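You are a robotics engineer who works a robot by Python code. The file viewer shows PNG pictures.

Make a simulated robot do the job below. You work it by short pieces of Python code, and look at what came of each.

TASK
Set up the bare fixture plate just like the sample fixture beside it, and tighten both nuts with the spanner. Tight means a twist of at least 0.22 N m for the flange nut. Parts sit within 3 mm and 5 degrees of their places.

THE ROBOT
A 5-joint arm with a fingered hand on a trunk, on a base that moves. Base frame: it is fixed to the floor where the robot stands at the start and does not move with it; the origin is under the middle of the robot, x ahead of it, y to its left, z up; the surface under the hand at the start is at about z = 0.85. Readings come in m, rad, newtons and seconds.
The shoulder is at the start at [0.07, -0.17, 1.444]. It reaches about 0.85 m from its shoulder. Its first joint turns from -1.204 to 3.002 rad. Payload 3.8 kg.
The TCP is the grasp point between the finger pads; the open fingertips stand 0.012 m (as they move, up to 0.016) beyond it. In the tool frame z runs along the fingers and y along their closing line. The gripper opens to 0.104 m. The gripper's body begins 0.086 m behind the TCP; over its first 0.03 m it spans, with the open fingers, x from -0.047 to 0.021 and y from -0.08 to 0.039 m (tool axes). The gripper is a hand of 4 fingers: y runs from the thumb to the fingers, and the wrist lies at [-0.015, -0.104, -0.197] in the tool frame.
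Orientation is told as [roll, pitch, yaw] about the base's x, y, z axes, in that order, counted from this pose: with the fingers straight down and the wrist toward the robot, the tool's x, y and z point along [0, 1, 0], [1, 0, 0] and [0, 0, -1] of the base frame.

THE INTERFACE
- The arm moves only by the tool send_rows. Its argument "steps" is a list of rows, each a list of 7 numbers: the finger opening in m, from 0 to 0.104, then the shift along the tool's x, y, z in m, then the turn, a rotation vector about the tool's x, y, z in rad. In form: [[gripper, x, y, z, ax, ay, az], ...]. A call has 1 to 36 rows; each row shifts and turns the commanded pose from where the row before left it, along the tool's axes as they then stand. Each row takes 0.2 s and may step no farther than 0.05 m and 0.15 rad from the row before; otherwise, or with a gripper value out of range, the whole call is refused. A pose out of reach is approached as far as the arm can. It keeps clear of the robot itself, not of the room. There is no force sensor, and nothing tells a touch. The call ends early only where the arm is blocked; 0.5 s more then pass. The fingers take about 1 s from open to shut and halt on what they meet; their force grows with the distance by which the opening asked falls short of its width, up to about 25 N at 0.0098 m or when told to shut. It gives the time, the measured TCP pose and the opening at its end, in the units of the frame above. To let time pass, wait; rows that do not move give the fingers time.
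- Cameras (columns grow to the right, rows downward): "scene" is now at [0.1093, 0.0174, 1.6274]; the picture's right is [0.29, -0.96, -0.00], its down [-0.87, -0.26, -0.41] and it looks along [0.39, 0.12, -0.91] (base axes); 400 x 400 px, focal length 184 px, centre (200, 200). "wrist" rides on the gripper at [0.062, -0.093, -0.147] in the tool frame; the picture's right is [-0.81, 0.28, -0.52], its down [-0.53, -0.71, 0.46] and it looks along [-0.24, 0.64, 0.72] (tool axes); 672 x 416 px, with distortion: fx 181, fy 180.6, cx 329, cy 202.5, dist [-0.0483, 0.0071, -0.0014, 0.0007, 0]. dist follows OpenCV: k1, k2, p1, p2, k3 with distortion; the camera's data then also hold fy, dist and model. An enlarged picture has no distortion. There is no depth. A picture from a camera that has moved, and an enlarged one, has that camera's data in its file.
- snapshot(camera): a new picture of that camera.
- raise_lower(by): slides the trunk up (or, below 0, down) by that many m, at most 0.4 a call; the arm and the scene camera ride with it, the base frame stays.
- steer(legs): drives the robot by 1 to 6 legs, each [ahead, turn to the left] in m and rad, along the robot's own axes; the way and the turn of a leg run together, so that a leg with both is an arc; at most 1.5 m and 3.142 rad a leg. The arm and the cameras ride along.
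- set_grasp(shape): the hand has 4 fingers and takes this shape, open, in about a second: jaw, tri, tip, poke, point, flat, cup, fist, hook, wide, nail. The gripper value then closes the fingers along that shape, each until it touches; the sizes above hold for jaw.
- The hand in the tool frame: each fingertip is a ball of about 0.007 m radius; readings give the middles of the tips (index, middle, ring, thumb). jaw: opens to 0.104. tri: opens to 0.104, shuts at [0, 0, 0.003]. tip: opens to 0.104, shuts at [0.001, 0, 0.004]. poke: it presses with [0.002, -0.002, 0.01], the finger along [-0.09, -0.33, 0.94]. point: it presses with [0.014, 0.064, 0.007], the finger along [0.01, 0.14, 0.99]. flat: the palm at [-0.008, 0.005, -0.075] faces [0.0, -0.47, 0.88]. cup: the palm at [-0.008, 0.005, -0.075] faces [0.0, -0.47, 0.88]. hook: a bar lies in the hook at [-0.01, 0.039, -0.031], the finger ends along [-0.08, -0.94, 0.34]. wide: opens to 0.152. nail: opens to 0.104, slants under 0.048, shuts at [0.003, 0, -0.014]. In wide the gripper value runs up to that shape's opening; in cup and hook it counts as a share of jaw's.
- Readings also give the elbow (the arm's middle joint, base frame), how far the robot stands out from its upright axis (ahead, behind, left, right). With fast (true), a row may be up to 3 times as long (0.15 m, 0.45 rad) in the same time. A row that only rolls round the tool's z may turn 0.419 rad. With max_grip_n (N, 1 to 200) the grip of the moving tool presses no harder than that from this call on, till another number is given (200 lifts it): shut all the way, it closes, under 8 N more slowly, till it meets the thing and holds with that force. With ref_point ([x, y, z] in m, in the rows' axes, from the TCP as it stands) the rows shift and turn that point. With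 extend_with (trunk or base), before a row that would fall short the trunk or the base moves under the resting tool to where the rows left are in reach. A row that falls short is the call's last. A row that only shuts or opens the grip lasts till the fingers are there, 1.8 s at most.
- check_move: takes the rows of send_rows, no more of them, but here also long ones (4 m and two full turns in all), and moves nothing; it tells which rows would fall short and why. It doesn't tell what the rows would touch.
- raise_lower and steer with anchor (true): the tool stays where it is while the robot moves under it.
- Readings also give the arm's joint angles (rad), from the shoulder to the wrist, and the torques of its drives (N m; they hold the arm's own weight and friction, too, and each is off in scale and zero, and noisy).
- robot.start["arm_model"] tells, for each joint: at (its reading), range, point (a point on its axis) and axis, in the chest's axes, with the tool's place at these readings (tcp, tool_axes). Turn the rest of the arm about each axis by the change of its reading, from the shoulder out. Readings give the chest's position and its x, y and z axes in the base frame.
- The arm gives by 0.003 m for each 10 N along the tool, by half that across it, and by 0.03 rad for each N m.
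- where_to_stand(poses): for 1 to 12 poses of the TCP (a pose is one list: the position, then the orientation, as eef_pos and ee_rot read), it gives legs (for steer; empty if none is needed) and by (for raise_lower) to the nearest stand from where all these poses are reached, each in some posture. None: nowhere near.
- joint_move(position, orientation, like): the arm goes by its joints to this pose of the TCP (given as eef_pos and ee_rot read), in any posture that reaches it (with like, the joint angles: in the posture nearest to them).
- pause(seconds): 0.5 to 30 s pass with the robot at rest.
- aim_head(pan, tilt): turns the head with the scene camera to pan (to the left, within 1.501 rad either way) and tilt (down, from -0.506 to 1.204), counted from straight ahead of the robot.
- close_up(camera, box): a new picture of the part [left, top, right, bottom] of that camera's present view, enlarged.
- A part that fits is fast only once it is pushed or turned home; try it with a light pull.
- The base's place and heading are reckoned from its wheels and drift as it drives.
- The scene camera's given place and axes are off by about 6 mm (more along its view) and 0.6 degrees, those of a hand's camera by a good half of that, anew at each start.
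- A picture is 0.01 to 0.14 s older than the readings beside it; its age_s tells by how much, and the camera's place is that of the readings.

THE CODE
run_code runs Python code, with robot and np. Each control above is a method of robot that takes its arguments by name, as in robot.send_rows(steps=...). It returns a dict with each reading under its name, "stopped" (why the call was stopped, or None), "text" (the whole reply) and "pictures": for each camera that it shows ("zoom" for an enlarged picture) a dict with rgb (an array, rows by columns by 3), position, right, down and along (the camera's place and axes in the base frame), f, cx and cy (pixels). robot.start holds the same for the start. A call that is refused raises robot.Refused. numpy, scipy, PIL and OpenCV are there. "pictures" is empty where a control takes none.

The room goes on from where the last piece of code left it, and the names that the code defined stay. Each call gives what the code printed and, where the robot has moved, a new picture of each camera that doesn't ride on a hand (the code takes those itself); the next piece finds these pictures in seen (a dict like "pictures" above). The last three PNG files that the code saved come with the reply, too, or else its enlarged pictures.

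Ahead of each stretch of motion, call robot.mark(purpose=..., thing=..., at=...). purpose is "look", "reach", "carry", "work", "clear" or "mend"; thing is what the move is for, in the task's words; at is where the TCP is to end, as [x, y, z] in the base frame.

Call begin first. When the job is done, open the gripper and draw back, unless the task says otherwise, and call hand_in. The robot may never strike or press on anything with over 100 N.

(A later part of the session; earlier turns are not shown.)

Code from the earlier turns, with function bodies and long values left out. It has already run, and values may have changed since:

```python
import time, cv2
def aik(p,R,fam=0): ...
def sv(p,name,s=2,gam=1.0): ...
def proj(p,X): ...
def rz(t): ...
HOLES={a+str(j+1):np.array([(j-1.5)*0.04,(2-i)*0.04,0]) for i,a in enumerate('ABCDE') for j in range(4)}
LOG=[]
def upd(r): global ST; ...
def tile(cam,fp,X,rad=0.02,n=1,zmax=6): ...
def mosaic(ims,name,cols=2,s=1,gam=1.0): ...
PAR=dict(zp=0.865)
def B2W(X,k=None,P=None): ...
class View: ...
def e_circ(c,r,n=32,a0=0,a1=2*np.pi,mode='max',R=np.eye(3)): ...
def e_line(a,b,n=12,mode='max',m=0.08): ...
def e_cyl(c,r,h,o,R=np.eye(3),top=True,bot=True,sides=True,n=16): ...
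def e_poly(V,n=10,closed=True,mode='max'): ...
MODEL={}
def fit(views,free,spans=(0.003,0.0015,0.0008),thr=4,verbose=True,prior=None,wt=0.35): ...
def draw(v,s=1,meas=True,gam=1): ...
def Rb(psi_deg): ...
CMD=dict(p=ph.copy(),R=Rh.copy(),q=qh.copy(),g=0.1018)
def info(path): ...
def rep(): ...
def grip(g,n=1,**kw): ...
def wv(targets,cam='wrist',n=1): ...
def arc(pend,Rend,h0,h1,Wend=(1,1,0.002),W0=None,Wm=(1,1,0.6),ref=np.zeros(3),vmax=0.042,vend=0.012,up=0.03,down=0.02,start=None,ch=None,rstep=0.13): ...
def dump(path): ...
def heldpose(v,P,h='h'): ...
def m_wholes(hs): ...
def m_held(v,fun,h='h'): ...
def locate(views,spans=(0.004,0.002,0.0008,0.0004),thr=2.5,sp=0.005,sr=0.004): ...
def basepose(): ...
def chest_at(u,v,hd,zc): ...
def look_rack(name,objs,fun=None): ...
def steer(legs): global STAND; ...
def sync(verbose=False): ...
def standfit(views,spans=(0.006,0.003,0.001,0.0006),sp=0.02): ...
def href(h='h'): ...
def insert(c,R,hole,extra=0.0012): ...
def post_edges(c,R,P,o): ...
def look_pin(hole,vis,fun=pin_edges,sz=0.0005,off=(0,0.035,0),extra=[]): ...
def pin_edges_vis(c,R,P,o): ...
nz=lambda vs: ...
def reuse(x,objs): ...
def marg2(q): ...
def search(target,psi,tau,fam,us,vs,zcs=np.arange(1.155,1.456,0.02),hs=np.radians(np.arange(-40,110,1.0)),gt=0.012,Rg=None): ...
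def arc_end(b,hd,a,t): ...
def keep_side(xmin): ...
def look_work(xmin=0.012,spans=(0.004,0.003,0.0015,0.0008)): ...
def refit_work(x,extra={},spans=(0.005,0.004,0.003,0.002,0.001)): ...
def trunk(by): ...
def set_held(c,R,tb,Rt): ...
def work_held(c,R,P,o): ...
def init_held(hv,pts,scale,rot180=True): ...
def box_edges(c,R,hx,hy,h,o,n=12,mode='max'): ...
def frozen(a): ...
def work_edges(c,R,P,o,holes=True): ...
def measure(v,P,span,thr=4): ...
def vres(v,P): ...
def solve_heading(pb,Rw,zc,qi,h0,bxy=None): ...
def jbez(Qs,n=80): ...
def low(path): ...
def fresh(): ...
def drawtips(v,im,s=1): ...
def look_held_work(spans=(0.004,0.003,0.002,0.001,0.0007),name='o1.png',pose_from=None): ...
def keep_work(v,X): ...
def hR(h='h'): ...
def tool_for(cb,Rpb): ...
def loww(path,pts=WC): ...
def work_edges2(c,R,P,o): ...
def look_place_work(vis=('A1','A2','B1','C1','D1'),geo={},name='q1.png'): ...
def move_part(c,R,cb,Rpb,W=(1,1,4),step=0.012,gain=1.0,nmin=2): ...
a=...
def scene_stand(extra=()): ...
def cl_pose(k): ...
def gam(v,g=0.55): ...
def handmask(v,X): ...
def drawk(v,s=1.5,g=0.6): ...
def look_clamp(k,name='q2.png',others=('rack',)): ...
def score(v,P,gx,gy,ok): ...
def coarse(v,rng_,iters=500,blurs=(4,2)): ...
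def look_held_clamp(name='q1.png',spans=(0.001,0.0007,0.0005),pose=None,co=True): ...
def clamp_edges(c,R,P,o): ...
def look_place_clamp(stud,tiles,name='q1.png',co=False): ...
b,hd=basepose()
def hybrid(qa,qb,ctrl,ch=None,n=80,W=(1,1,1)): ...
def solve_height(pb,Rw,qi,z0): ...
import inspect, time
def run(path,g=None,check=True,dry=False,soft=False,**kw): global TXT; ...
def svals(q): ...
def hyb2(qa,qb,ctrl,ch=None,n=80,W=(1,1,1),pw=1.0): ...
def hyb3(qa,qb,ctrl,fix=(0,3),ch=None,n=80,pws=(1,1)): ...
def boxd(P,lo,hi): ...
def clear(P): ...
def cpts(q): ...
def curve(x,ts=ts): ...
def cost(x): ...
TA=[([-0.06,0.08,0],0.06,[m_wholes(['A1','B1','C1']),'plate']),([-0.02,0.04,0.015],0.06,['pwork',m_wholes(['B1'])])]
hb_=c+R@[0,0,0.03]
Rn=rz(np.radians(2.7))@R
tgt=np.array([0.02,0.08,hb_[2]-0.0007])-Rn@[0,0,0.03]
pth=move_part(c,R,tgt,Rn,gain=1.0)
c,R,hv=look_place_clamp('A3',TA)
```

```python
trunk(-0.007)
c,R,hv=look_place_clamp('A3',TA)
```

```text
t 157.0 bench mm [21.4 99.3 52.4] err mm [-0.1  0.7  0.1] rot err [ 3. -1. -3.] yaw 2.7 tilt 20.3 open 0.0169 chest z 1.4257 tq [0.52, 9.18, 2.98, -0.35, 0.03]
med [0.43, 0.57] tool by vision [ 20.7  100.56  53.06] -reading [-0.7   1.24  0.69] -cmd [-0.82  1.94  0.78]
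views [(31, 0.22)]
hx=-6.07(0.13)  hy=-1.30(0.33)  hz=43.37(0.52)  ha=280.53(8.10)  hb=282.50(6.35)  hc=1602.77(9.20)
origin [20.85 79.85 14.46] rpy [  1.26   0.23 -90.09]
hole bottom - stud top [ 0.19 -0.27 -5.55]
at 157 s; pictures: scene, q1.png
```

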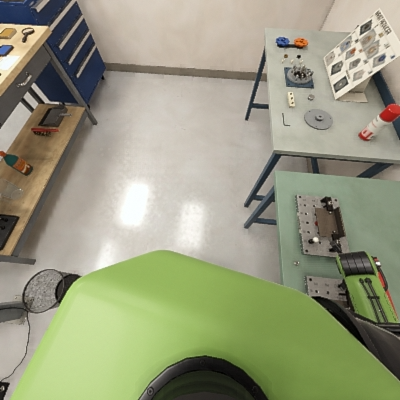

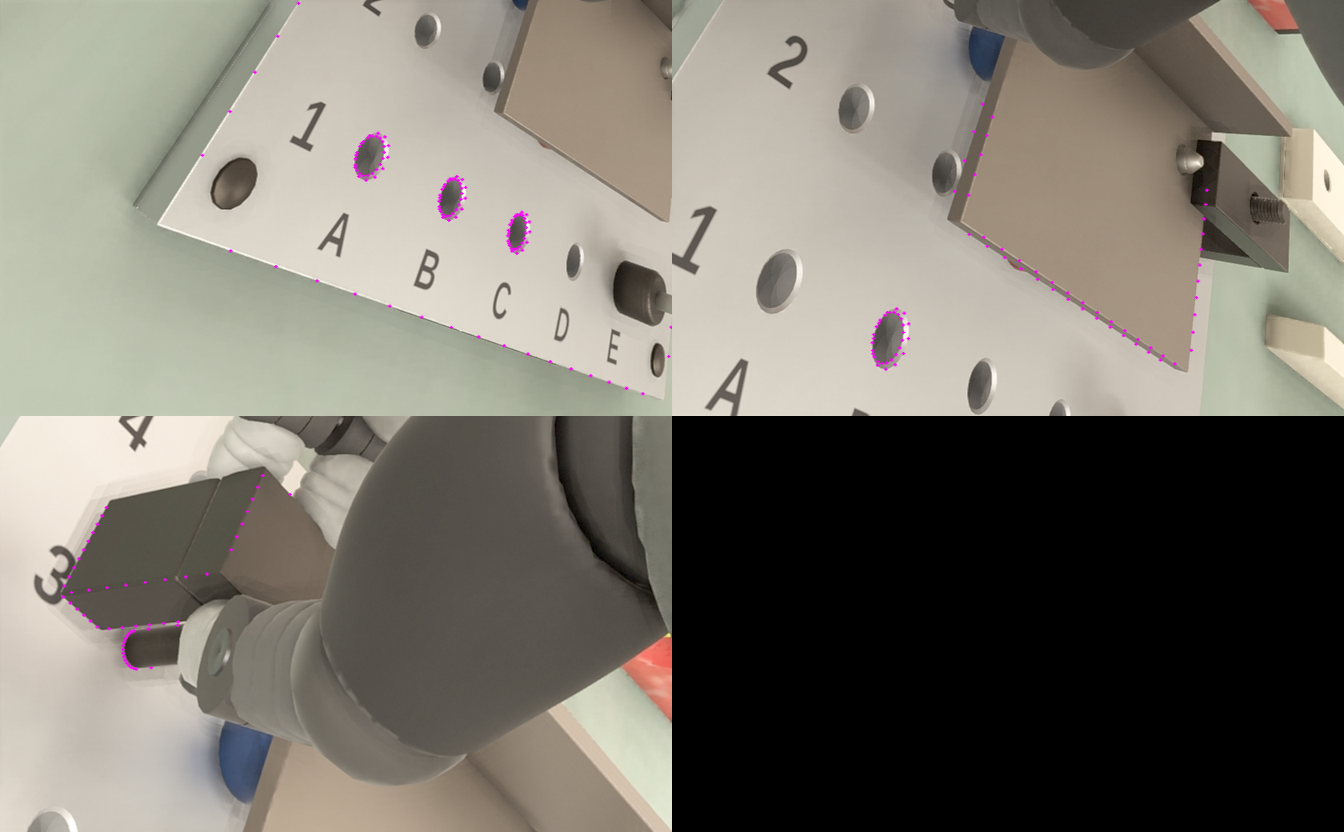

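```python
trunk(-0.0148)
c,R,hv=look_place_clamp('A3',TA)
```

```text
t 157.8 bench mm [20.9 98.9 39.4] err mm [-0.8  0.2  2. ] rot err [ 3. -1. -3.] yaw 2.7 tilt 20.3 open 0.0175 chest z 1.4109 tq [0.38, 8.42, 2.53, -0.37, 0.01]
med [0.48, 0.75] tool by vision [ 21.16 100.55  38.22] -reading [ 0.25  1.69 -1.15] -cmd [-0.51  1.91  0.84]
views [(33, 0.26)]
hx=-6.37(0.11)  hy=-1.71(0.28)  hz=43.33(0.51)  ha=295.71(7.30)  hb=267.90(5.23)  hc=1594.80(7.61)
origin [20.78 79.5  -0.21] rpy [ -0.05   0.16 -89.89]
hole bottom - stud top [  0.81  -0.59 -20.21]
at 158 s; pictures: scene, q1.png
```

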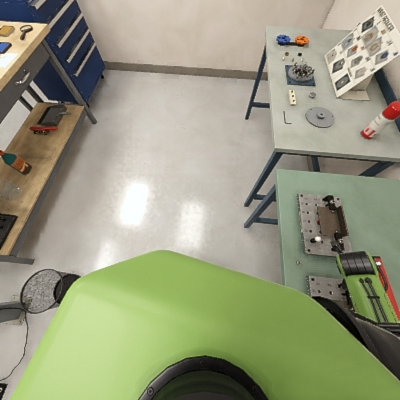

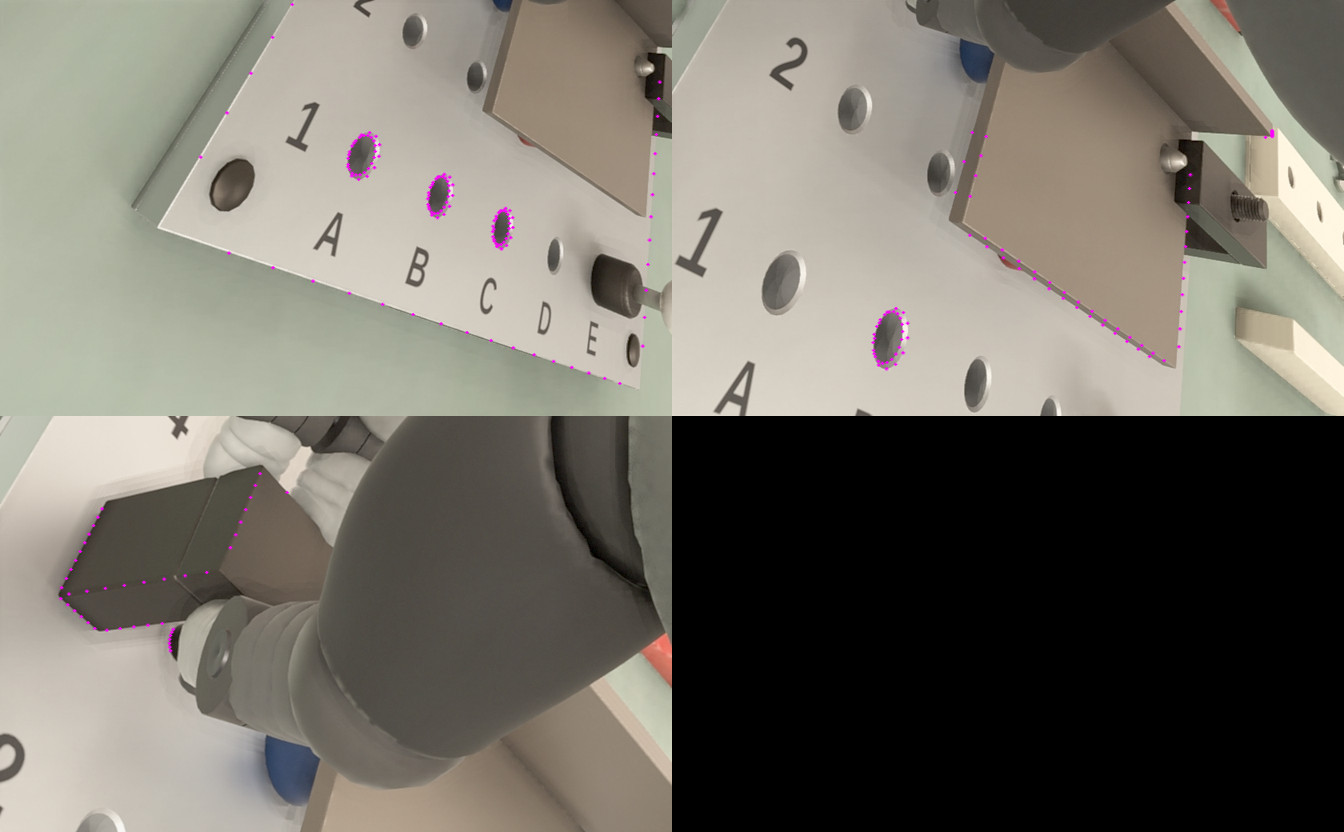

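```python
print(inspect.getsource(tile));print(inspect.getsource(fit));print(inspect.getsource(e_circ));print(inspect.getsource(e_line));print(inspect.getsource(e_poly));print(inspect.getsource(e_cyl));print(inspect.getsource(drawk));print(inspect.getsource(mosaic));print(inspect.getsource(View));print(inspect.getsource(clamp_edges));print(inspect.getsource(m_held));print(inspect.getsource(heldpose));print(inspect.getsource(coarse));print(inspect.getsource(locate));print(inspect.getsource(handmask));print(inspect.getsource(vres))
a=wv([([-0.110,0.173,-0.016],0.025,[]),([0.02,0.26,0.045],0.025,[]),([0.02,0.42,0.045],0.025,[])],'scene')
b=wv([([-0.110,0.173,-0.016],0.025,[]),([0.089,0.172,-0.016],0.025,[]),([0.02,-0.08,0.045],0.02,[])],'wrist')
mosaic([draw(v_,1) if False else v_.rgb for v_ in a+b],'q1.png',3)
```

```text
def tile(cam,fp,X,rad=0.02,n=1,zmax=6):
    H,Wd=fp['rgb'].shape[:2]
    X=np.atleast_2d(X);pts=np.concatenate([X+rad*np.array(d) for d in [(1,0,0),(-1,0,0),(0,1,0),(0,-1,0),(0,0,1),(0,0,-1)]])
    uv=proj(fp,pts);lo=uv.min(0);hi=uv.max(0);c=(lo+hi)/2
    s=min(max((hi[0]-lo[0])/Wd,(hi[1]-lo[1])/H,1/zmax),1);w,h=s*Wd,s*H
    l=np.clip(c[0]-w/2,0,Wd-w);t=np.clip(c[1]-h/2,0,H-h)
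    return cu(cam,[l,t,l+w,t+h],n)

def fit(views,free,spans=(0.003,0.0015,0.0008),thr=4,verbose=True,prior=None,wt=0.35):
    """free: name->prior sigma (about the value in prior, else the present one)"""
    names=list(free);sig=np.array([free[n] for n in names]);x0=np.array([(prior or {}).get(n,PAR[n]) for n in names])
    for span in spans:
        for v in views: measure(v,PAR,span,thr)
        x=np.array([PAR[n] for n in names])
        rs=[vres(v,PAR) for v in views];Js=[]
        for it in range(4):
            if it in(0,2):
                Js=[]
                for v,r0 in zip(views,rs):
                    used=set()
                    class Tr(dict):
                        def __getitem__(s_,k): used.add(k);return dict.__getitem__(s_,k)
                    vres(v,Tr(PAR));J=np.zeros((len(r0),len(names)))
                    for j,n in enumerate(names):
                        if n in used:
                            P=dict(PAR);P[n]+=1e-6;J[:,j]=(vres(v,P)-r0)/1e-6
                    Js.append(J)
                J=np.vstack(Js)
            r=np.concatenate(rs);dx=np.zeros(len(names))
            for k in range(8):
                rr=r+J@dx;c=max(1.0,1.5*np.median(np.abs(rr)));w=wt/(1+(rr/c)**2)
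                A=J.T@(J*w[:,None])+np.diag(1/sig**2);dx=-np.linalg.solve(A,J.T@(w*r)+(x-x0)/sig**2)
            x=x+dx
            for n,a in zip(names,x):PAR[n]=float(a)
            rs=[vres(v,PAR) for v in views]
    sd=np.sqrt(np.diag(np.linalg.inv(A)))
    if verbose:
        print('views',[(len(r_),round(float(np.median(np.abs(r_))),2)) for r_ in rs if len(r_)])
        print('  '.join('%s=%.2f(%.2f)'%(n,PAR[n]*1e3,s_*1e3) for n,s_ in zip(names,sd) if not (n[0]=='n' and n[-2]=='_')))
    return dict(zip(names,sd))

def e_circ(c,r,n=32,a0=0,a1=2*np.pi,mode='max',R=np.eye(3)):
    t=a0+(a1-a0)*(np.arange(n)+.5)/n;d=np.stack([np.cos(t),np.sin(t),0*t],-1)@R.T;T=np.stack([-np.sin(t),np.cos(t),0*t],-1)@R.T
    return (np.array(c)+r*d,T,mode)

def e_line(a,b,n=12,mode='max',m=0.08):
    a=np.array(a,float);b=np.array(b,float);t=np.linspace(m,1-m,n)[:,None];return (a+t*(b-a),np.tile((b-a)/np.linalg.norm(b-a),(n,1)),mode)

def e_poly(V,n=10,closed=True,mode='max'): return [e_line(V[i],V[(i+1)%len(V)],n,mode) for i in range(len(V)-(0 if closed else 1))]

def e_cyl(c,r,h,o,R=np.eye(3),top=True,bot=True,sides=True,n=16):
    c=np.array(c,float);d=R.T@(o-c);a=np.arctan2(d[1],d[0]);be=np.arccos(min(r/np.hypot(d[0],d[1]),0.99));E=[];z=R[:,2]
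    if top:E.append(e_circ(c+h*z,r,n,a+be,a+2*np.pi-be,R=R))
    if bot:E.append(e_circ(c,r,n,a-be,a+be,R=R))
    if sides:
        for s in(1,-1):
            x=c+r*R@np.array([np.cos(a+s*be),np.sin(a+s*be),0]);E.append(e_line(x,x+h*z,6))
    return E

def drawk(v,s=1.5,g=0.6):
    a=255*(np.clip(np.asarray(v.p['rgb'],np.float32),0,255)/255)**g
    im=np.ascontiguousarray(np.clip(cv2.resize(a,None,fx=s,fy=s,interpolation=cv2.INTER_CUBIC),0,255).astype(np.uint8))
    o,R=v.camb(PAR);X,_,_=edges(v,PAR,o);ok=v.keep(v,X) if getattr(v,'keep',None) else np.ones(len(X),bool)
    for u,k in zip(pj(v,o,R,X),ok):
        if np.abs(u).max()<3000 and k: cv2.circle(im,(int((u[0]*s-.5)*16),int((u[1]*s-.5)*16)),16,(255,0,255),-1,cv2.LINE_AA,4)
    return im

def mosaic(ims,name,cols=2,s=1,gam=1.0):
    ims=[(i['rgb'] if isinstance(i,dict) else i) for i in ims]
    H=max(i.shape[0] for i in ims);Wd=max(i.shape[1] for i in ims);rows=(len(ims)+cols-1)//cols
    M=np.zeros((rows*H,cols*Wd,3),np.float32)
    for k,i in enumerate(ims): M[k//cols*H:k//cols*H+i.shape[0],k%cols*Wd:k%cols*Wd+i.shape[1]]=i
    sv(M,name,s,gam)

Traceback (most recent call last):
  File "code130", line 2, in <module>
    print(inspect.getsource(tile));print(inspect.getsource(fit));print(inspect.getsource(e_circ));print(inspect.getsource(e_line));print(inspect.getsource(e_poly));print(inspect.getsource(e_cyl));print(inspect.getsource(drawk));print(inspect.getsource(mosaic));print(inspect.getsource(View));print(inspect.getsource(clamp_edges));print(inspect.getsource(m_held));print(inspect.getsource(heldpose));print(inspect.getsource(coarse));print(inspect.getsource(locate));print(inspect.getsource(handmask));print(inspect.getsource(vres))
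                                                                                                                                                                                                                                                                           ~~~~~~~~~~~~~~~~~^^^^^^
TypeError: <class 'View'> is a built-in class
at 158 s; pictures: none, as the robot has not moved
```

```python
a=wv([([-0.110,0.173,-0.016],0.025,[]),([0.02,0.26,0.045],0.025,[]),([0.02,0.42,0.045],0.025,[])],'scene')
b=wv([([-0.110,0.173,-0.016],0.025,[]),([0.089,0.172,-0.016],0.025,[]),([0.02,-0.08,0.045],0.02,[])],'wrist')
mosaic([v_.p for v_ in a+b],'q1.png',3)
```

```text
at 158 s; pictures: none, as the robot has not moved
```

View /workdir/runs/start0/q1.png

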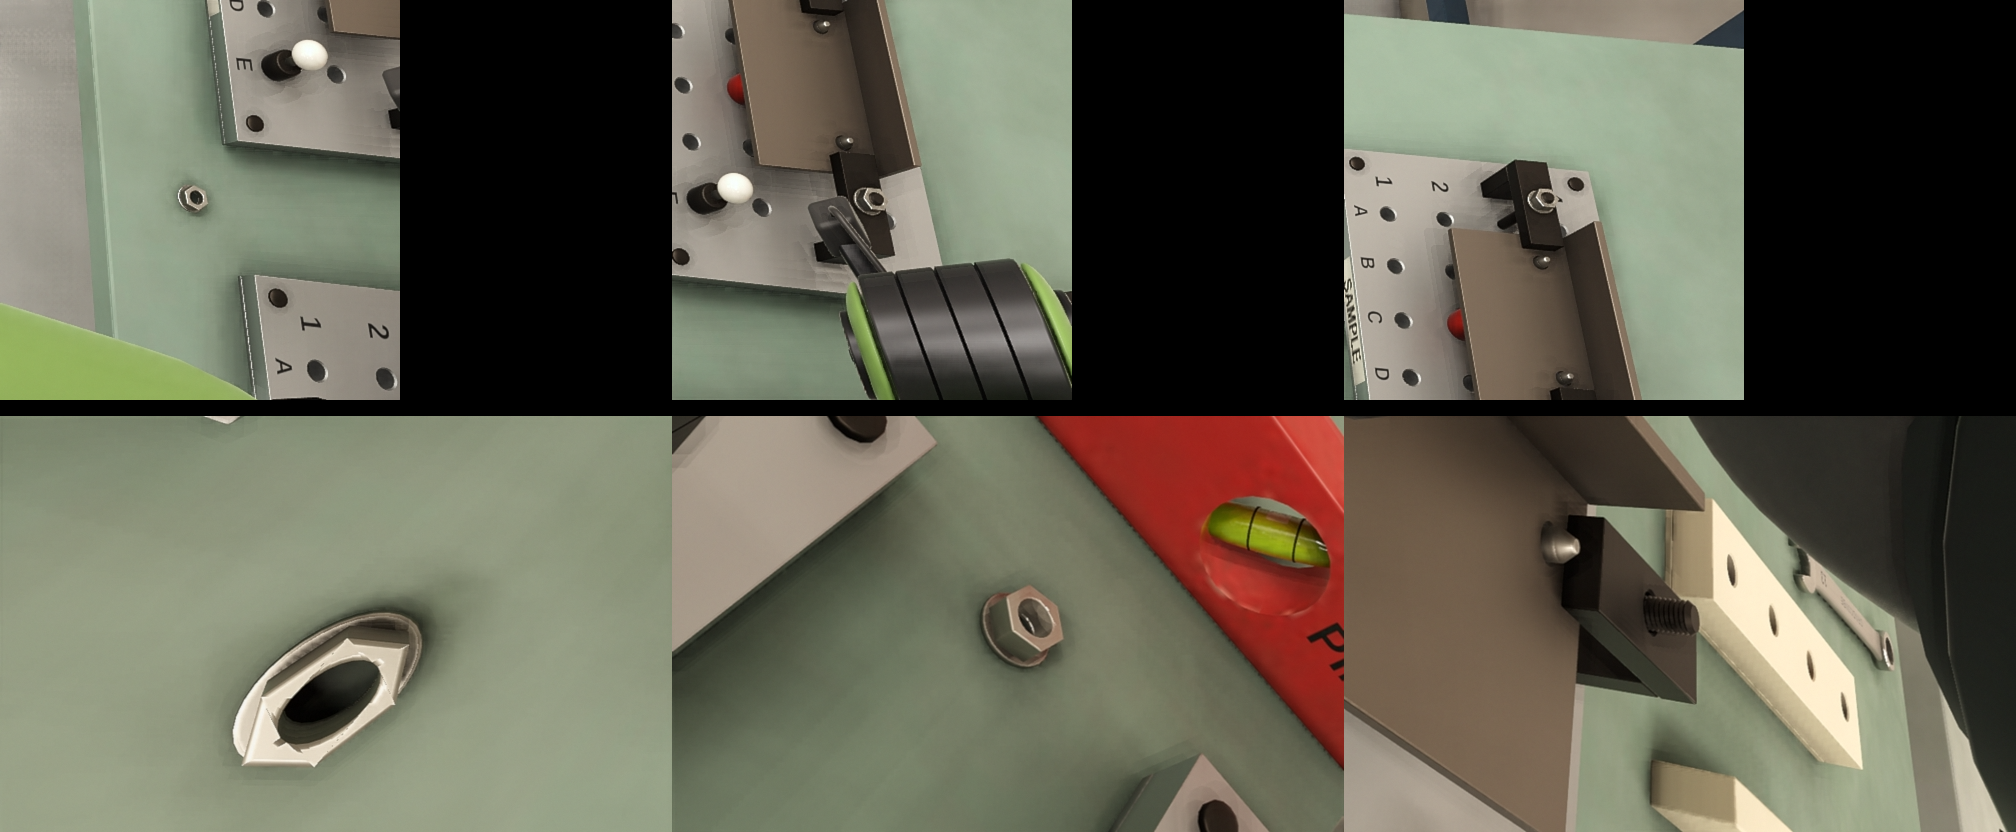

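```python
PAR.update(kA=0.0065,kH=0.008,kF=0.0085,kT=0.0012,kR=0.004)
def nut_edges(c,R,P,o,bore=True):
    A,H,F,T_,r=[P[k] for k in('kA','kH','kF','kT','kR')];Rr=A/np.cos(np.pi/6);oc=frozen(R.T@(o-c));E=[]
    ang=np.pi/6+np.arange(6)*np.pi/3;V=np.stack([Rr*np.cos(ang),Rr*np.sin(ang),0*ang],-1);W_=lambda x,z:c+R@(x+[0,0,z])
    nrm=[np.array([np.cos(a+np.pi/6),np.sin(a+np.pi/6),0]) for a in ang];vis=[n@oc>0.0065 for n in nrm]
    for k in range(6):
        E.append(e_line(W_(V[k],H),W_(V[(k+1)%6],H),6,'near' if vis[k] else 'max',0.15))
        if vis[k]!=vis[k-1]: E.append(e_line(W_(V[k],0.0035),W_(V[k],H),3,'near'))
    a=np.arctan2(oc[1],oc[0]);el=np.hypot(oc[0],oc[1])/max(oc[2],1e-3);w=1.5 if el>0.5 else 1.9
    E.append(e_circ(c,F,16,a-1.3,a+1.3,R=R))
    E.append(e_circ(c+R@[0,0,T_],F,4,a+1.35,a+w+0.3,R=R,mode='near'));E.append(e_circ(c+R@[0,0,T_],F,4,a-w-0.3,a-1.35,R=R,mode='near'))
    if bore: E.append(e_circ(c+R@[0,0,H],r,16,R=R,mode='near'))
    return E
def m_nut(k): return lambda P,o:nut_edges(np.array([P[f'k{k}u'],P[f'k{k}v'],P[f'k{k}z']]),rz(P[f'k{k}a']),P,o)
for k,(u_,v_) in {'1':(-0.110,0.173),'2':(0.089,0.172)}.items():
    PAR.update({f'k{k}u':u_,f'k{k}v':v_,f'k{k}z':-0.02,f'k{k}a':0.});MODEL['nut'+k]=m_nut(k)
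vs=wv(TA+[([0.07,0.17,-0.01],0.06,['plate']),([-0.110,0.173,-0.016],0.015,['nut1']),([0.089,0.172,-0.016],0.015,['nut2'])])
for v_ in vs[:3]: v_.keep=handmask
locate(vs[:3])
for k,v_ in zip('12',vs[3:]):
    coarse(v_,{f'k{k}u':.002,f'k{k}v':.002,f'k{k}a':.4},iters=900)
    fit([v_],{f'k{k}u':.002,f'k{k}v':.002,f'k{k}a':.2},(0.0008,0.0005,0.0003),thr=2)
NV=vs
mosaic([drawk(v_,1.3,1) for v_ in vs[2:]],'q1.png',2)
```

```text
med [0.49, 0.68, 0.71] tool by vision [ 21.14 100.52  38.37] -reading [ 0.23  1.66 -1.  ] -cmd [-0.53  1.87  0.98]
views [(60, 0.71)]
k1u=-114.48(0.03)  k1v=173.66(0.03)  k1a=103.00(11.39)
views [(82, 0.89)]
k2u=90.70(0.05)  k2v=173.34(0.04)  k2a=286.30(17.35)
at 158 s; pictures: q1.png
```

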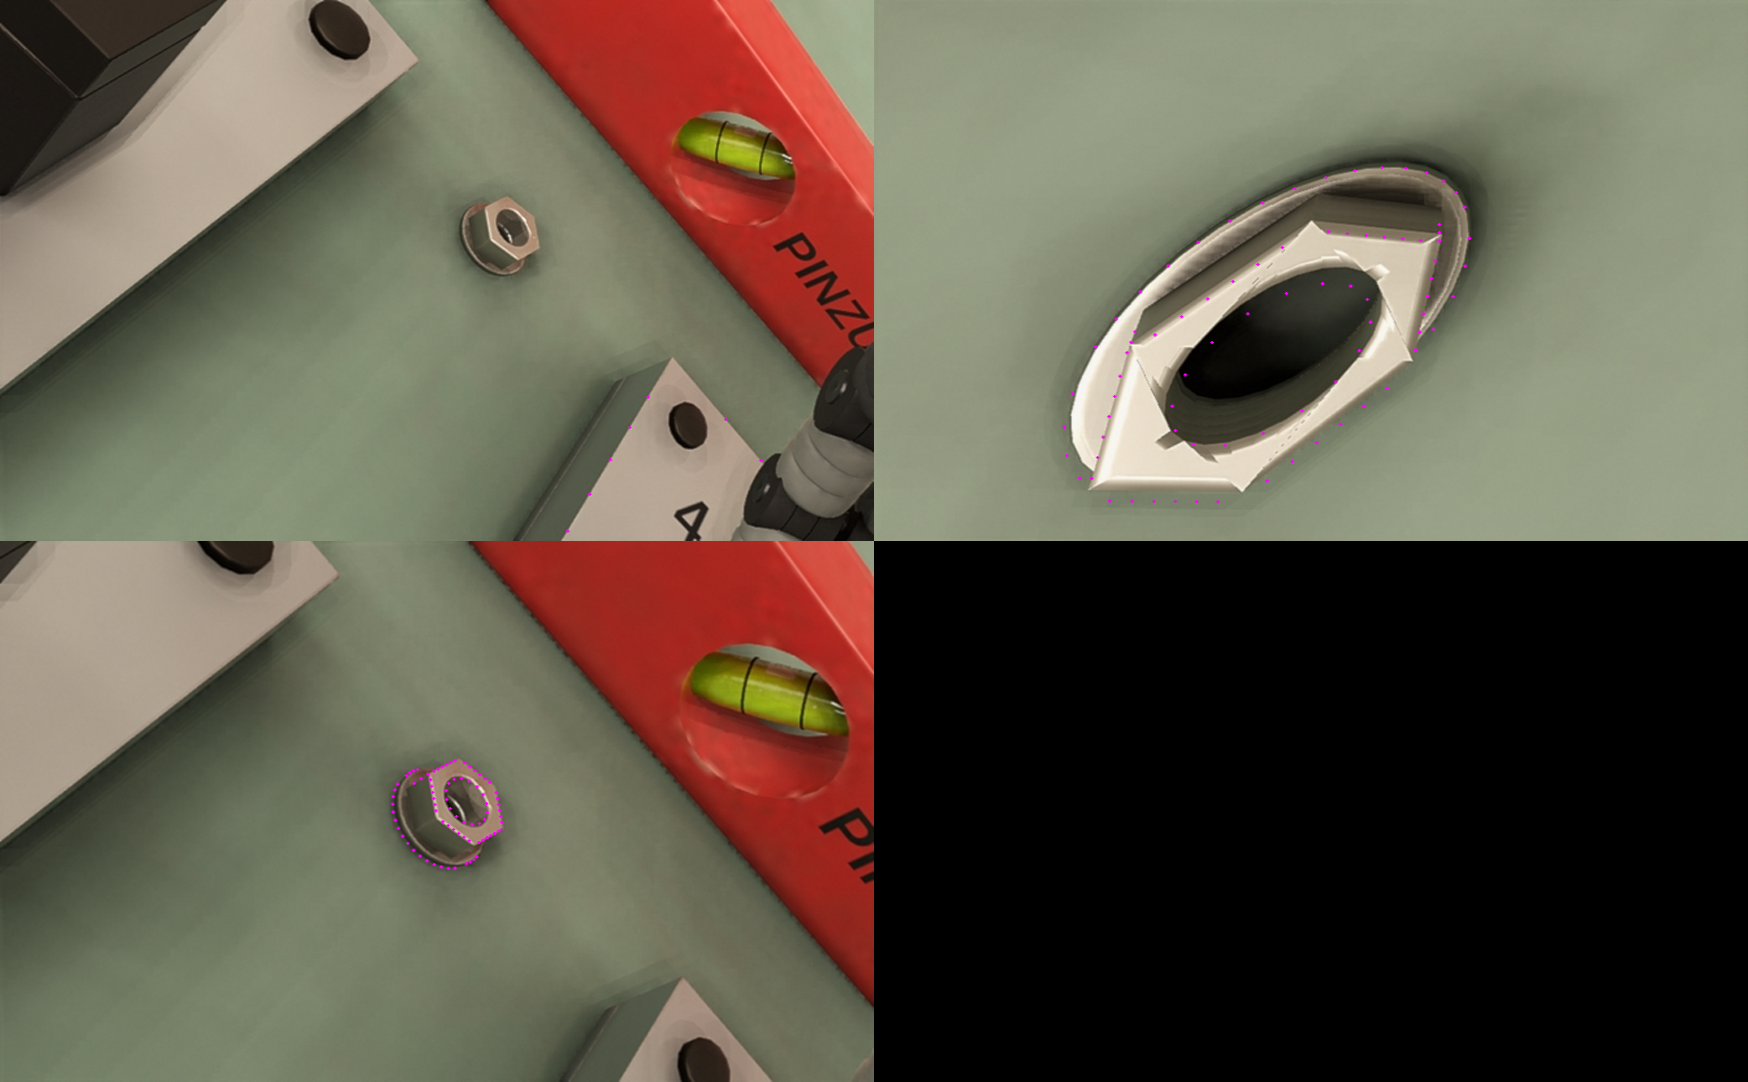

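```python
PAR['kH']=0.0074
fr={f'k{k}{x}':s for k in '12' for x,s in (('u',.002),('v',.002),('a',.1))};fr.update(kA=.0003,kH=.001,kF=.001,kR=.0005,kT=.0005)
fit(NV[3:],fr,(0.0007,0.0005,0.0003,0.0002),thr=2)
def crop(v_,pt,r,s):
    im=drawk(v_,s,1);u=proj(v_.pb(),np.array([pt]))[0]*s;u=u.astype(int);return im[max(0,u[1]-r):u[1]+r,max(0,u[0]-r):u[0]+r]
mosaic([crop(NV[3],[PAR['k1u'],PAR['k1v'],-0.016],330,2),crop(NV[4],[PAR['k2u'],PAR['k2v'],-0.016],330,6)],'q1.png',2)
```

```text
views [(74, 0.52), (81, 0.58)]
k1u=-114.12(0.03)  k1v=173.89(0.03)  k1a=87.38(9.47)  k2u=90.65(0.10)  k2v=173.33(0.04)  k2a=293.95(18.09)  kA=6.54(0.02)  kH=7.85(0.11)  kF=8.29(0.04)  kR=4.36(0.03)  kT=1.48(0.31)
at 158 s; pictures: q1.png
```

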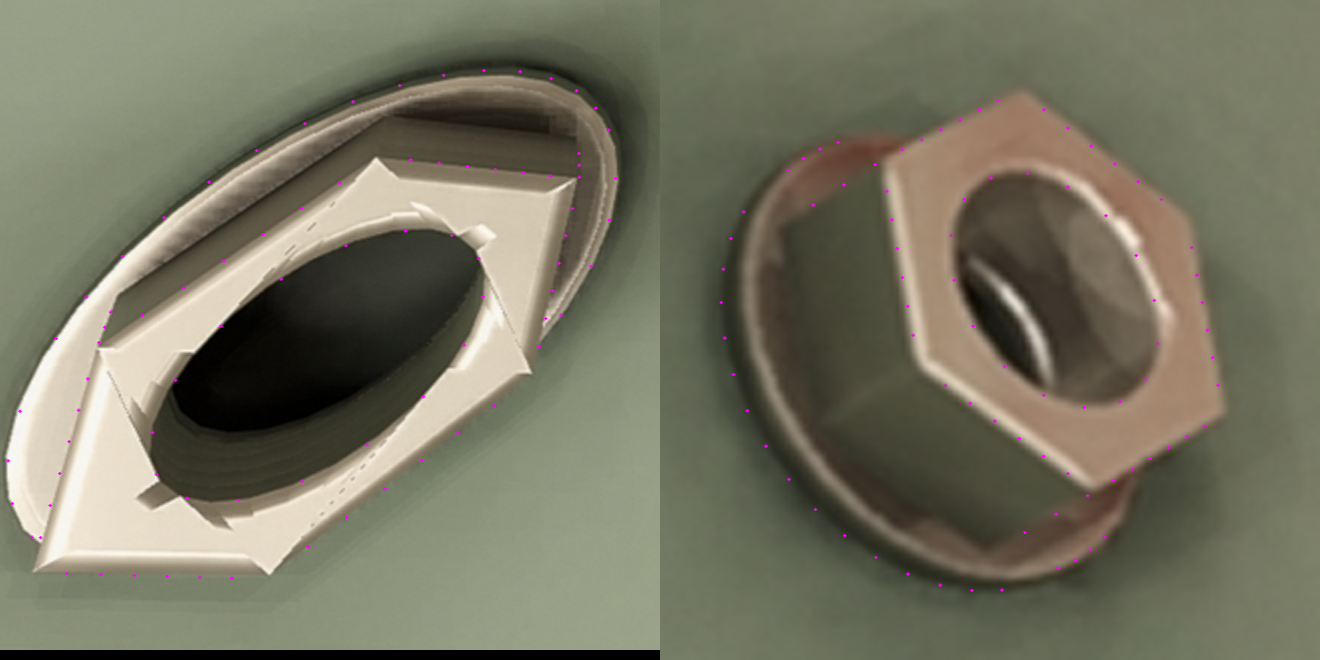

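```python
last=None
for L_ in LOG:
    if 'shape' in L_:
        key=(L_['shape'],round(L_['opening'],2))
        if key!=last and L_['shape']!='tri': print(L_['time'],L_['shape'],L_['opening'],(np.array(L_['fingertips'])*1e3).round(1).tolist())
        last=key
```

```text
2.4 jaw 0.1037 [[6.3, 58.8, 3.1], [-10.8, 59.0, 3.8], [-27.9, 58.8, -0.4], [-0.2, -59.0, 1.6]]
at 158 s; pictures: none, as the robot has not moved
```

```python
def gres(pb,yaw,b,hd,zc,fam=0,Rg=np.eye(3)):
    ch=chest_at(b[0],b[1],hd,zc);return aik(ch[1].T@(B2W(pb)-ch[0]),ch[1].T@Rb(yaw)@Rg,fam)
b0,h0=basepose()
def scan(pb,b,hd,yaws):
    for yaw in yaws:
        zs=np.arange(1.2,1.489,0.004);o=[gres(pb,yaw,b,hd,z) for z in zs];g=np.array([x[1] for x in o]);ok=np.array([x[2] and marg2(x[0])>0.1 for x in o])
        if ok.any():
            k=np.argmin(np.where(ok,np.abs(g),9));k2=np.argmin(np.abs(zs-1.38));print('  yaw %4d z %.3f g %.1f'%(yaw,zs[k],np.degrees(g[k])),o[k][0].round(2),' g(1.38)=%.1f g(1.42)=%.1f'%(np.degrees(g[k2]),np.degrees(g[k2+10])))
for hd in (79.45,70.9,53):
    for k in '12':
        print('heading',hd,'nut',k);a0=np.degrees(PAR[f'k{k}a'])
        scan([PAR[f'k{k}u'],PAR[f'k{k}v'],-0.0165],b0,hd,a0+np.arange(-60,121,30))
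```

```text
heading 79.45 nut 1
  yaw  -54 z 1.448 g -15.6 [-0.08  0.19  1.52 -1.9   2.38]  g(1.38)=-13.1 g(1.42)=-14.6
  yaw  -24 z 1.372 g -24.4 [-0.25  0.2   1.95 -1.89  1.9 ]  g(1.38)=-24.7 g(1.42)=-26.2
  yaw    5 z 1.272 g -15.9 [-0.38  0.39  2.38 -1.9   1.46]  g(1.38)=-23.4 g(1.42)=-25.1
  yaw   35 z 1.280 g -3.8 [-0.6   0.68  2.41 -1.47  1.26]  g(1.38)=-11.7 g(1.42)=-13.5
  yaw   65 z 1.276 g 0.1 [-0.88  1.19  2.38 -0.97  1.38]  g(1.38)=2.2 g(1.42)=2.0
  yaw   95 z 1.304 g 0.3 [-0.97  1.36  2.17 -0.44  1.13]  g(1.38)=16.9 g(1.42)=19.3
  yaw  125 z 1.304 g 11.7 [-0.92  1.44  2.02 -0.02  0.84]  g(1.38)=37.4 g(1.42)=41.0
heading 79.45 nut 2
  yaw  -43 z 1.436 g -0.1 [ 0.05  0.57  1.16 -1.53  2.01]  g(1.38)=6.0 g(1.42)=1.6
  yaw  -13 z 1.428 g -0.2 [-0.16  0.65  1.39 -1.29  1.71]  g(1.38)=5.7 g(1.42)=0.7
  yaw   16 z 1.468 g -0.0 [-0.25  0.65  1.28 -0.79  1.34]  g(1.38)=7.8 g(1.42)=3.9
  yaw   46 z 1.320 g 1.2 [-0.95  1.48  1.76 -0.52  1.94]  g(1.38)=9.7 g(1.42)=9.8
  yaw   76 z 1.328 g 0.8 [-0.91  1.42  1.56 -0.02  1.46]  g(1.38)=17.5 g(1.42)=21.9
  yaw  106 z 1.304 g 10.7 [-0.82  1.45  1.38  0.45  1.11]  g(1.38)=39.2 g(1.42)=44.9
  yaw  136 z 1.248 g 21.9 [-0.74  1.56  1.26  0.88  0.9 ]  g(1.38)=71.5 g(1.42)=76.9
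heading 70.9 nut 1
  yaw  -54 z 1.440 g -27.1 [ 0.01  0.04  1.48 -1.9   2.29]  g(1.38)=-26.6 g(1.42)=-26.9
  yaw  -24 z 1.348 g -35.9 [-0.16  0.02  1.97 -1.89  1.7 ]  g(1.38)=-36.0 g(1.42)=-36.1
  yaw    5 z 1.252 g -26.7 [-0.22  0.13  2.38 -1.9   1.13]  g(1.38)=-29.5 g(1.42)=-30.0
  yaw   35 z 1.268 g -5.8 [-0.4   0.42  2.41 -1.54  0.86]  g(1.38)=-12.1 g(1.42)=-13.2
  yaw   65 z 1.488 g 5.8 [-0.39  0.32  1.59 -0.55  0.36]  g(1.38)=7.9 g(1.42)=6.9
  yaw   95 z 1.236 g 10.9 [-0.79  1.51  2.33 -0.52  1.22]  g(1.38)=28.3 g(1.42)=28.1
  yaw  125 z 1.232 g 31.0 [-0.61  1.43  2.17 -0.08  0.89]  g(1.38)=51.3 g(1.42)=50.9
heading 70.9 nut 2
  yaw  -43 z 1.320 g -4.1 [ 0.16  0.56  1.52 -1.9   1.85]  g(1.38)=-8.2 g(1.42)=-11.0
  yaw  -13 z 1.328 g -0.1 [-0.04  0.64  1.69 -1.6   1.51]  g(1.38)=-5.2 g(1.42)=-8.6
  yaw   16 z 1.432 g 0.1 [-0.13  0.58  1.41 -0.94  1.12]  g(1.38)=4.5 g(1.42)=1.0
  yaw   46 z 1.488 g 11.8 [-0.09  0.58  1.07 -0.39  0.71]  g(1.38)=16.4 g(1.42)=14.5
  yaw   76 z 1.268 g 15.3 [-0.66  1.47  1.71 -0.1   1.4 ]  g(1.38)=31.8 g(1.42)=32.1
  yaw  106 z 1.232 g 27.9 [-0.53  1.49  1.54  0.4   1.15]  g(1.38)=55.0 g(1.42)=55.9
  yaw  136 z 1.200 g 71.1 [0.01 1.2  1.34 1.   1.14]  g(1.38)=78.5 g(1.42)=70.2
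heading 53 nut 1
  yaw   35 z 1.488 g -13.2 [-0.2  -0.06  1.51 -0.68  0.21]  g(1.38)=-14.1 g(1.42)=-13.6
  yaw   65 z 1.488 g 10.2 [-0.18  0.08  1.49 -0.67 -0.11]  g(1.38)=11.3 g(1.42)=10.8
  yaw   95 z 1.488 g 32.0 [-0.09  0.18  1.38 -0.73 -0.51]  g(1.38)=34.8 g(1.42)=33.6
  yaw  125 z 1.488 g 46.7 [ 0.07  0.21  1.19 -1.01 -1.14]  g(1.38)=50.8 g(1.42)=49.1
heading 53 nut 2
  yaw  -43 z 1.288 g -30.4 [ 0.44  0.13  1.41 -1.9   1.63]  g(1.38)=-31.5 g(1.42)=-32.0
  yaw  -13 z 1.200 g -20.4 [ 0.39  0.23  1.81 -1.9   1.04]  g(1.38)=-24.3 g(1.42)=-25.1
  yaw   16 z 1.244 g -0.1 [ 0.22  0.38  1.85 -1.54  0.65]  g(1.38)=-6.2 g(1.42)=-7.5
  yaw   46 z 1.488 g 12.4 [ 0.24  0.31  0.92 -0.51  0.21]  g(1.38)=16.6 g(1.42)=14.8
  yaw   76 z 1.488 g 34.9 [ 0.39  0.37  0.63 -0.38 -0.24]  g(1.38)=39.5 g(1.42)=37.6
  yaw  106 z 1.444 g 53.1 [ 0.57  0.43  0.47 -0.68 -0.93]  g(1.38)=57.4 g(1.42)=54.9
  yaw  136 z 1.372 g 54.7 [ 0.73  0.45  0.45 -1.44 -1.91]  g(1.38)=53.2 g(1.42)=52.9
at 158 s; pictures: none, as the robot has not moved
```

```python
print({k:round(PAR[k],4) for k in ['lu','lv','la','lL','lW','lH']})
tb,Rt=NV[0].toolb()
v_=wv([(tb+Rt@[0.009,0.03,-0.035],0.05,[])])[0];v_.pose=NV[0].pose
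im=np.ascontiguousarray(cv2.resize((255*(np.clip(v_.p['rgb'],0,255)/255)**0.7).astype(np.uint8),None,fx=2.2,fy=2.2,interpolation=cv2.INTER_CUBIC));q=v_.pb()
for y_ in np.arange(0,0.071,0.01):
    for z_ in np.arange(-0.09,0.011,0.01):
        u=proj(q,np.array([tb+Rt@[0.010,y_,z_]]))[0]*2.2
        cv2.circle(im,(int(u[0]),int(u[1])),2,(0,0,255),-1)
        cv2.putText(im,'%d,%d'%(round(y_*1e3),round(z_*1e3)),(int(u[0])+3,int(u[1])),0,0.38,(0,0,255),1)
sv(im,'q1.png',1);print(ST['fingertips'])
```

```text
{'lu': 0.1686, 'lv': -0.0019, 'la': 0.0768, 'lL': 0.201, 'lW': 0.0108, 'lH': 0.0501}
[[0.0089, 0.0153, 0.0037], [-0.009, 0.0151, 0.0028], [-0.0252, -0.0054, -0.0647], [-0.0001, -0.0163, 0.0036]]
at 158 s; pictures: q1.png
```

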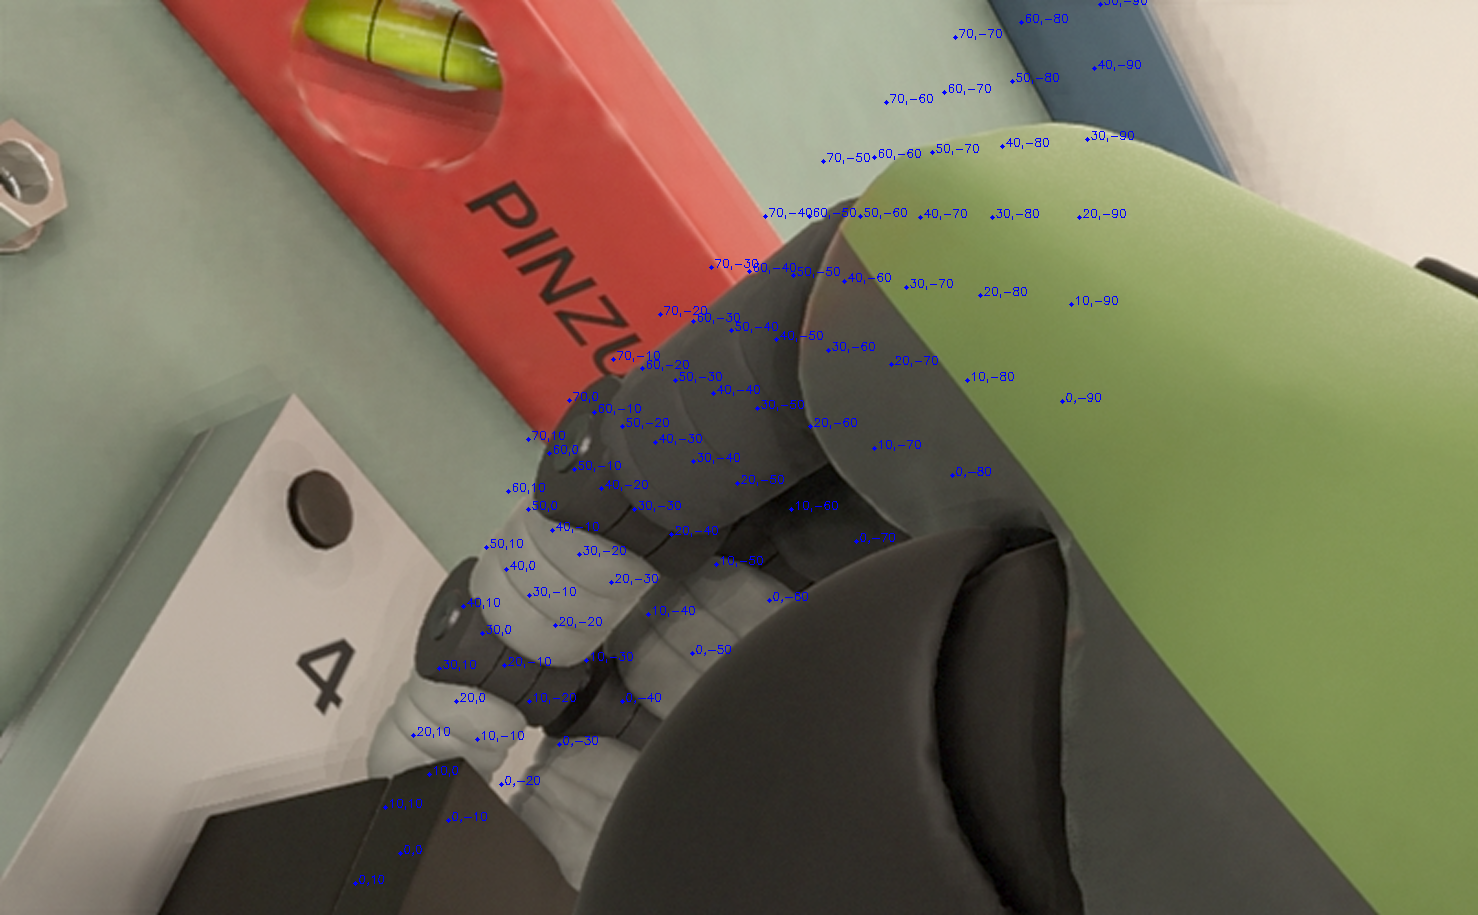

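```python
def ray(q,u,v): 
    d=q['along']+q['right']*(u-q['cx'])/q['f']+q['down']*(v-q['cy'])/q['f'];return np.array(q['position']),d/np.linalg.norm(d)
for px in [(448,620),(577,442)]:
    o,d=ray(q,px[0]/2.2,px[1]/2.2);o=Rt.T@(o-tb);d=Rt.T@d
    print([((o+d*(x_-o[0])/d[0])*1e3).round(1).tolist() for x_ in (0.017,0.019,0.021,0.023)])
for px in [(200,45),(540,440),(370,240)]:
    o,d=ray(q,px[0]/2.2,px[1]/2.2);print((o+d*(-0.02-o[2])/d[2]).round(4))
```

```text
[[17.0, 22.6, -8.0], [19.0, 17.7, -14.2], [21.0, 12.7, -20.5], [23.0, 7.8, -26.7]]
[[17.0, 37.0, -26.6], [19.0, 31.4, -32.0], [21.0, 25.8, -37.4], [23.0, 20.3, -42.8]]
[ 0.1461  0.1646 -0.02  ]
[ 0.1524  0.0727 -0.02  ]
[ 0.1495  0.1224 -0.02  ]
at 158 s; pictures: none, as the robot has not moved
```

```python
def ray(q,u,v,scale=1):
    d=np.array(q['along'])+np.array(q['right'])*(u/scale-q['cx'])/q['f']+np.array(q['down'])*(v/scale-q['cy'])/q['f'];return np.array(q['position']),d/np.linalg.norm(d)
def gcurve(pb,b,hd,zc,rel):
    ch=chest_at(b[0],b[1],hd,zc);Rr=np.array([ch[1].T@Rb(hd+r_) for r_ in rel]);p=np.tile(ch[1].T@(B2W(pb)-ch[0]),(len(rel),1));q,g,ok=aik(p,Rr,0);return q,np.degrees(g),ok
rel=np.arange(-150,51,10.)
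print('rel  ',rel.astype(int))
for stud,b in (('A3',b0),('E3',b0)):
    pb=HOLES[stud]+[0,0,0.052];best=[]
    for hd in np.arange(45,80,0.5):
        for zc in np.arange(1.34,1.48,0.005):
            q,g,ok=gcurve(pb,b,hd,zc,np.arange(-112,9,10.))
            if ok.all(): best.append((np.abs(g).max(),hd,zc,marg2(q).min()))
    best.sort();print(stud,np.round(best[:4],3).tolist())
    q,g,ok=gcurve(pb,b,best[0][1],best[0][2],rel);print(g.round(1));print(marg2(q).round(2))
    print(q[[4,10,16]].round(2))
```

```text
rel   [-150 -140 -130 -120 -110 -100  -90  -80  -70  -60  -50  -40  -30  -20  -10    0   10   20   30   40   50]
A3 [[1.366, 71.0, 1.42, 0.123], [1.877, 70.5, 1.415, 0.102], [1.927, 71.5, 1.425, 0.144], [2.097, 70.0, 1.415, 0.095]]
[13.   8.8  5.4  2.7  0.9 -0.1 -0.4 -0.1  0.6  1.1  1.4  1.1  0.4 -0.5 -1.  -0.6  1.7  6.6 13.9 23.2 33.8]
[-0.14 -0.09 -0.02  0.05  0.14  0.24  0.36  0.49  0.51  0.5   0.47  0.4   0.34  0.28  0.24  0.22  0.22  0.26  0.32  0.41  0.51]
[[-0.26  0.62  1.87 -1.87  2.  ]
 [-0.68  0.93  2.01 -1.07  1.57]
 [-0.93  1.29  1.77 -0.1   1.15]]
E3 [[2.63, 55.0, 1.435, 0.169], [2.632, 53.5, 1.425, 0.119], [2.634, 53.0, 1.42, 0.098], [2.666, 52.5, 1.415, 0.077]]
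[14.1  9.5  5.6  2.5  0.1 -1.4 -2.2 -2.4 -2.3 -2.1 -1.9 -2.1 -2.4 -2.7 -2.4 -1.2  1.5  6.3 13.1 21.7 31.6]
[-0.1  -0.05  0.02  0.1   0.19  0.29  0.41  0.53  0.51  0.49  0.42  0.36  0.3   0.25  0.22  0.2   0.21  0.24  0.3   0.37  0.46]
[[-0.33  0.6   1.88 -1.82  2.04]
 [-0.73  0.88  2.   -1.03  1.56]
 [-0.94  1.22  1.76 -0.09  1.08]]
at 158 s; pictures: none, as the robot has not moved
```

```python
def nutp(k): return np.array([PAR[f'k{k}u'],PAR[f'k{k}v'],PAR[f'k{k}z']])
YW=np.degrees(PAR['k2a'])-30;Rg=Rb(YW)
ydir=np.array([np.cos(np.radians(YW)),np.sin(np.radians(YW)),0])
LP=nutp('2')-0.002*ydir+[0,0,0.0107];print(LP)
robot.mark(purpose='clear',thing='second clamp',at=[float(v) for v in CMD['p']+[0,0,0.015]])
grip(0.034);trunk(0.015)
robot.mark(purpose='reach',thing='first flange nut',at=[float(v) for v in B2W(LP)])
pth=arc(B2W(LP+[0,0,0.022]),Rg,0.035,0.06,Wend=(1,1,1),W0=(1,1,1),up=0.015,down=0.02);info(pth);dump(pth)
```

```text
[ 0.0887  0.1738 -0.0093]
t 159.1 bench mm [22.5 99.1 38.1] err mm [0.8 0.5 0.7] rot err [ 2.  1. -3.] yaw 2.7 tilt 20.3 open 0.0349 chest z 1.4109 tq [0.7, 9.43, 3.07, -0.28, 0.09]
tips [[8.6, 23.3, 3.8], [-7.8, 24.4, 3.9], [-24.8, -7.3, -56.2], [-0.2, -24.7, 2.5]]
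t 159.8 bench mm [21.3 97.9 53.1] err mm [-0.3 -0.6  0.5] rot err [ 3. -2. -3.] yaw 2.6 tilt 20.3 open 0.0351 chest z 1.4262 tq [0.27, 8.66, 3.02, -0.19, 0.12]
rows 8 margin 0.26 maxtilt 20.8 end [0.0887 0.1738 0.0127] yaw -13.2 tilt 2.1 q [-0.2   0.69  1.52 -1.39  1.73]
[22.2 99.2 62.6] yaw 3 tilt 20.8 [-0.42  0.74  1.91 -1.73  1.45]
[ 31.2 109.4  73.2] yaw 1 tilt 19.5 [-0.4   0.76  1.91 -1.75  1.48]
[ 46.3 126.4  73.7] yaw -2 tilt 16.3 [-0.35  0.77  1.86 -1.72  1.53]
[ 62.2 144.2  68.3] yaw -6 tilt 12.0 [-0.31  0.76  1.8  -1.66  1.6 ]
[ 76.6 160.4  57.5] yaw -10 tilt 7.8 [-0.26  0.75  1.71 -1.58  1.67]
[ 86.1 170.9  40.6] yaw -12 tilt 4.6 [-0.23  0.73  1.63 -1.5   1.72]
[ 88.6 173.7  22.8] yaw -13 tilt 2.9 [-0.21  0.7   1.56 -1.43  1.74]
[ 88.7 173.8  12.7] yaw -13 tilt 2.1 [-0.2   0.69  1.52 -1.39  1.73]
at 160 s; pictures: scene
```

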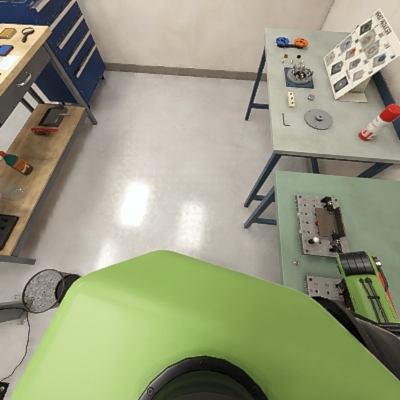

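```python
run(pth,0.024)
def look_nut(k,tiles,name='q1.png',refit=True):
    vs=wv(tiles+[(nutp(k)+[0,0,0.004],0.022,['nut'+k])])
    for v_ in vs: v_.keep=handmask
    locate(vs[:-1])
    if refit: fit(vs[-1:],{f'k{k}u':.001,f'k{k}v':.001,f'k{k}a':.05},(0.0012,0.0007,0.0004),thr=2)
    mosaic([drawk(v_,1) for v_ in vs[:-1]]+[drawtips(vs[-1],drawk(vs[-1],1,0.8))],name,2);return vs
TN=[([-0.02,0.10,0],0.06,[m_wholes(['A1','A2','A4']),'plate']),([0.02,0.08,0.03],0.045,['clampA'])]
PAR.update(cAu=0.02,cAv=0.08,cAa=-np.pi/2)
vs=look_nut('2',TN);tb,Rt=vs[0].toolb();print('to go',((nutp('2')-0.002*ydir+[0,0,0.0107]-tb)*1e3).round(1))
```

```text
t 162.0 bench mm [ 90.3 174.5  12.6] err mm [ 1.6  0.7 -0.1] rot err [ 1. -2. -0.] yaw -13.2 tilt 2.2 open 0.0224 chest z 1.425 tq [2.57, 10.87, 3.36, -0.17, 0.1]
med [0.87, 1.12] tool by vision [ 88.54 172.21  11.03] -reading [-1.76 -2.28 -1.54] -cmd [-0.16 -1.58 -1.66]
views [(31, 1.49)]
k2u=90.78(0.06)  k2v=172.64(0.06)  k2a=282.34(33.70)
to go [  0.3   0.9 -20.3]
at 162 s; pictures: scene, q1.png
```

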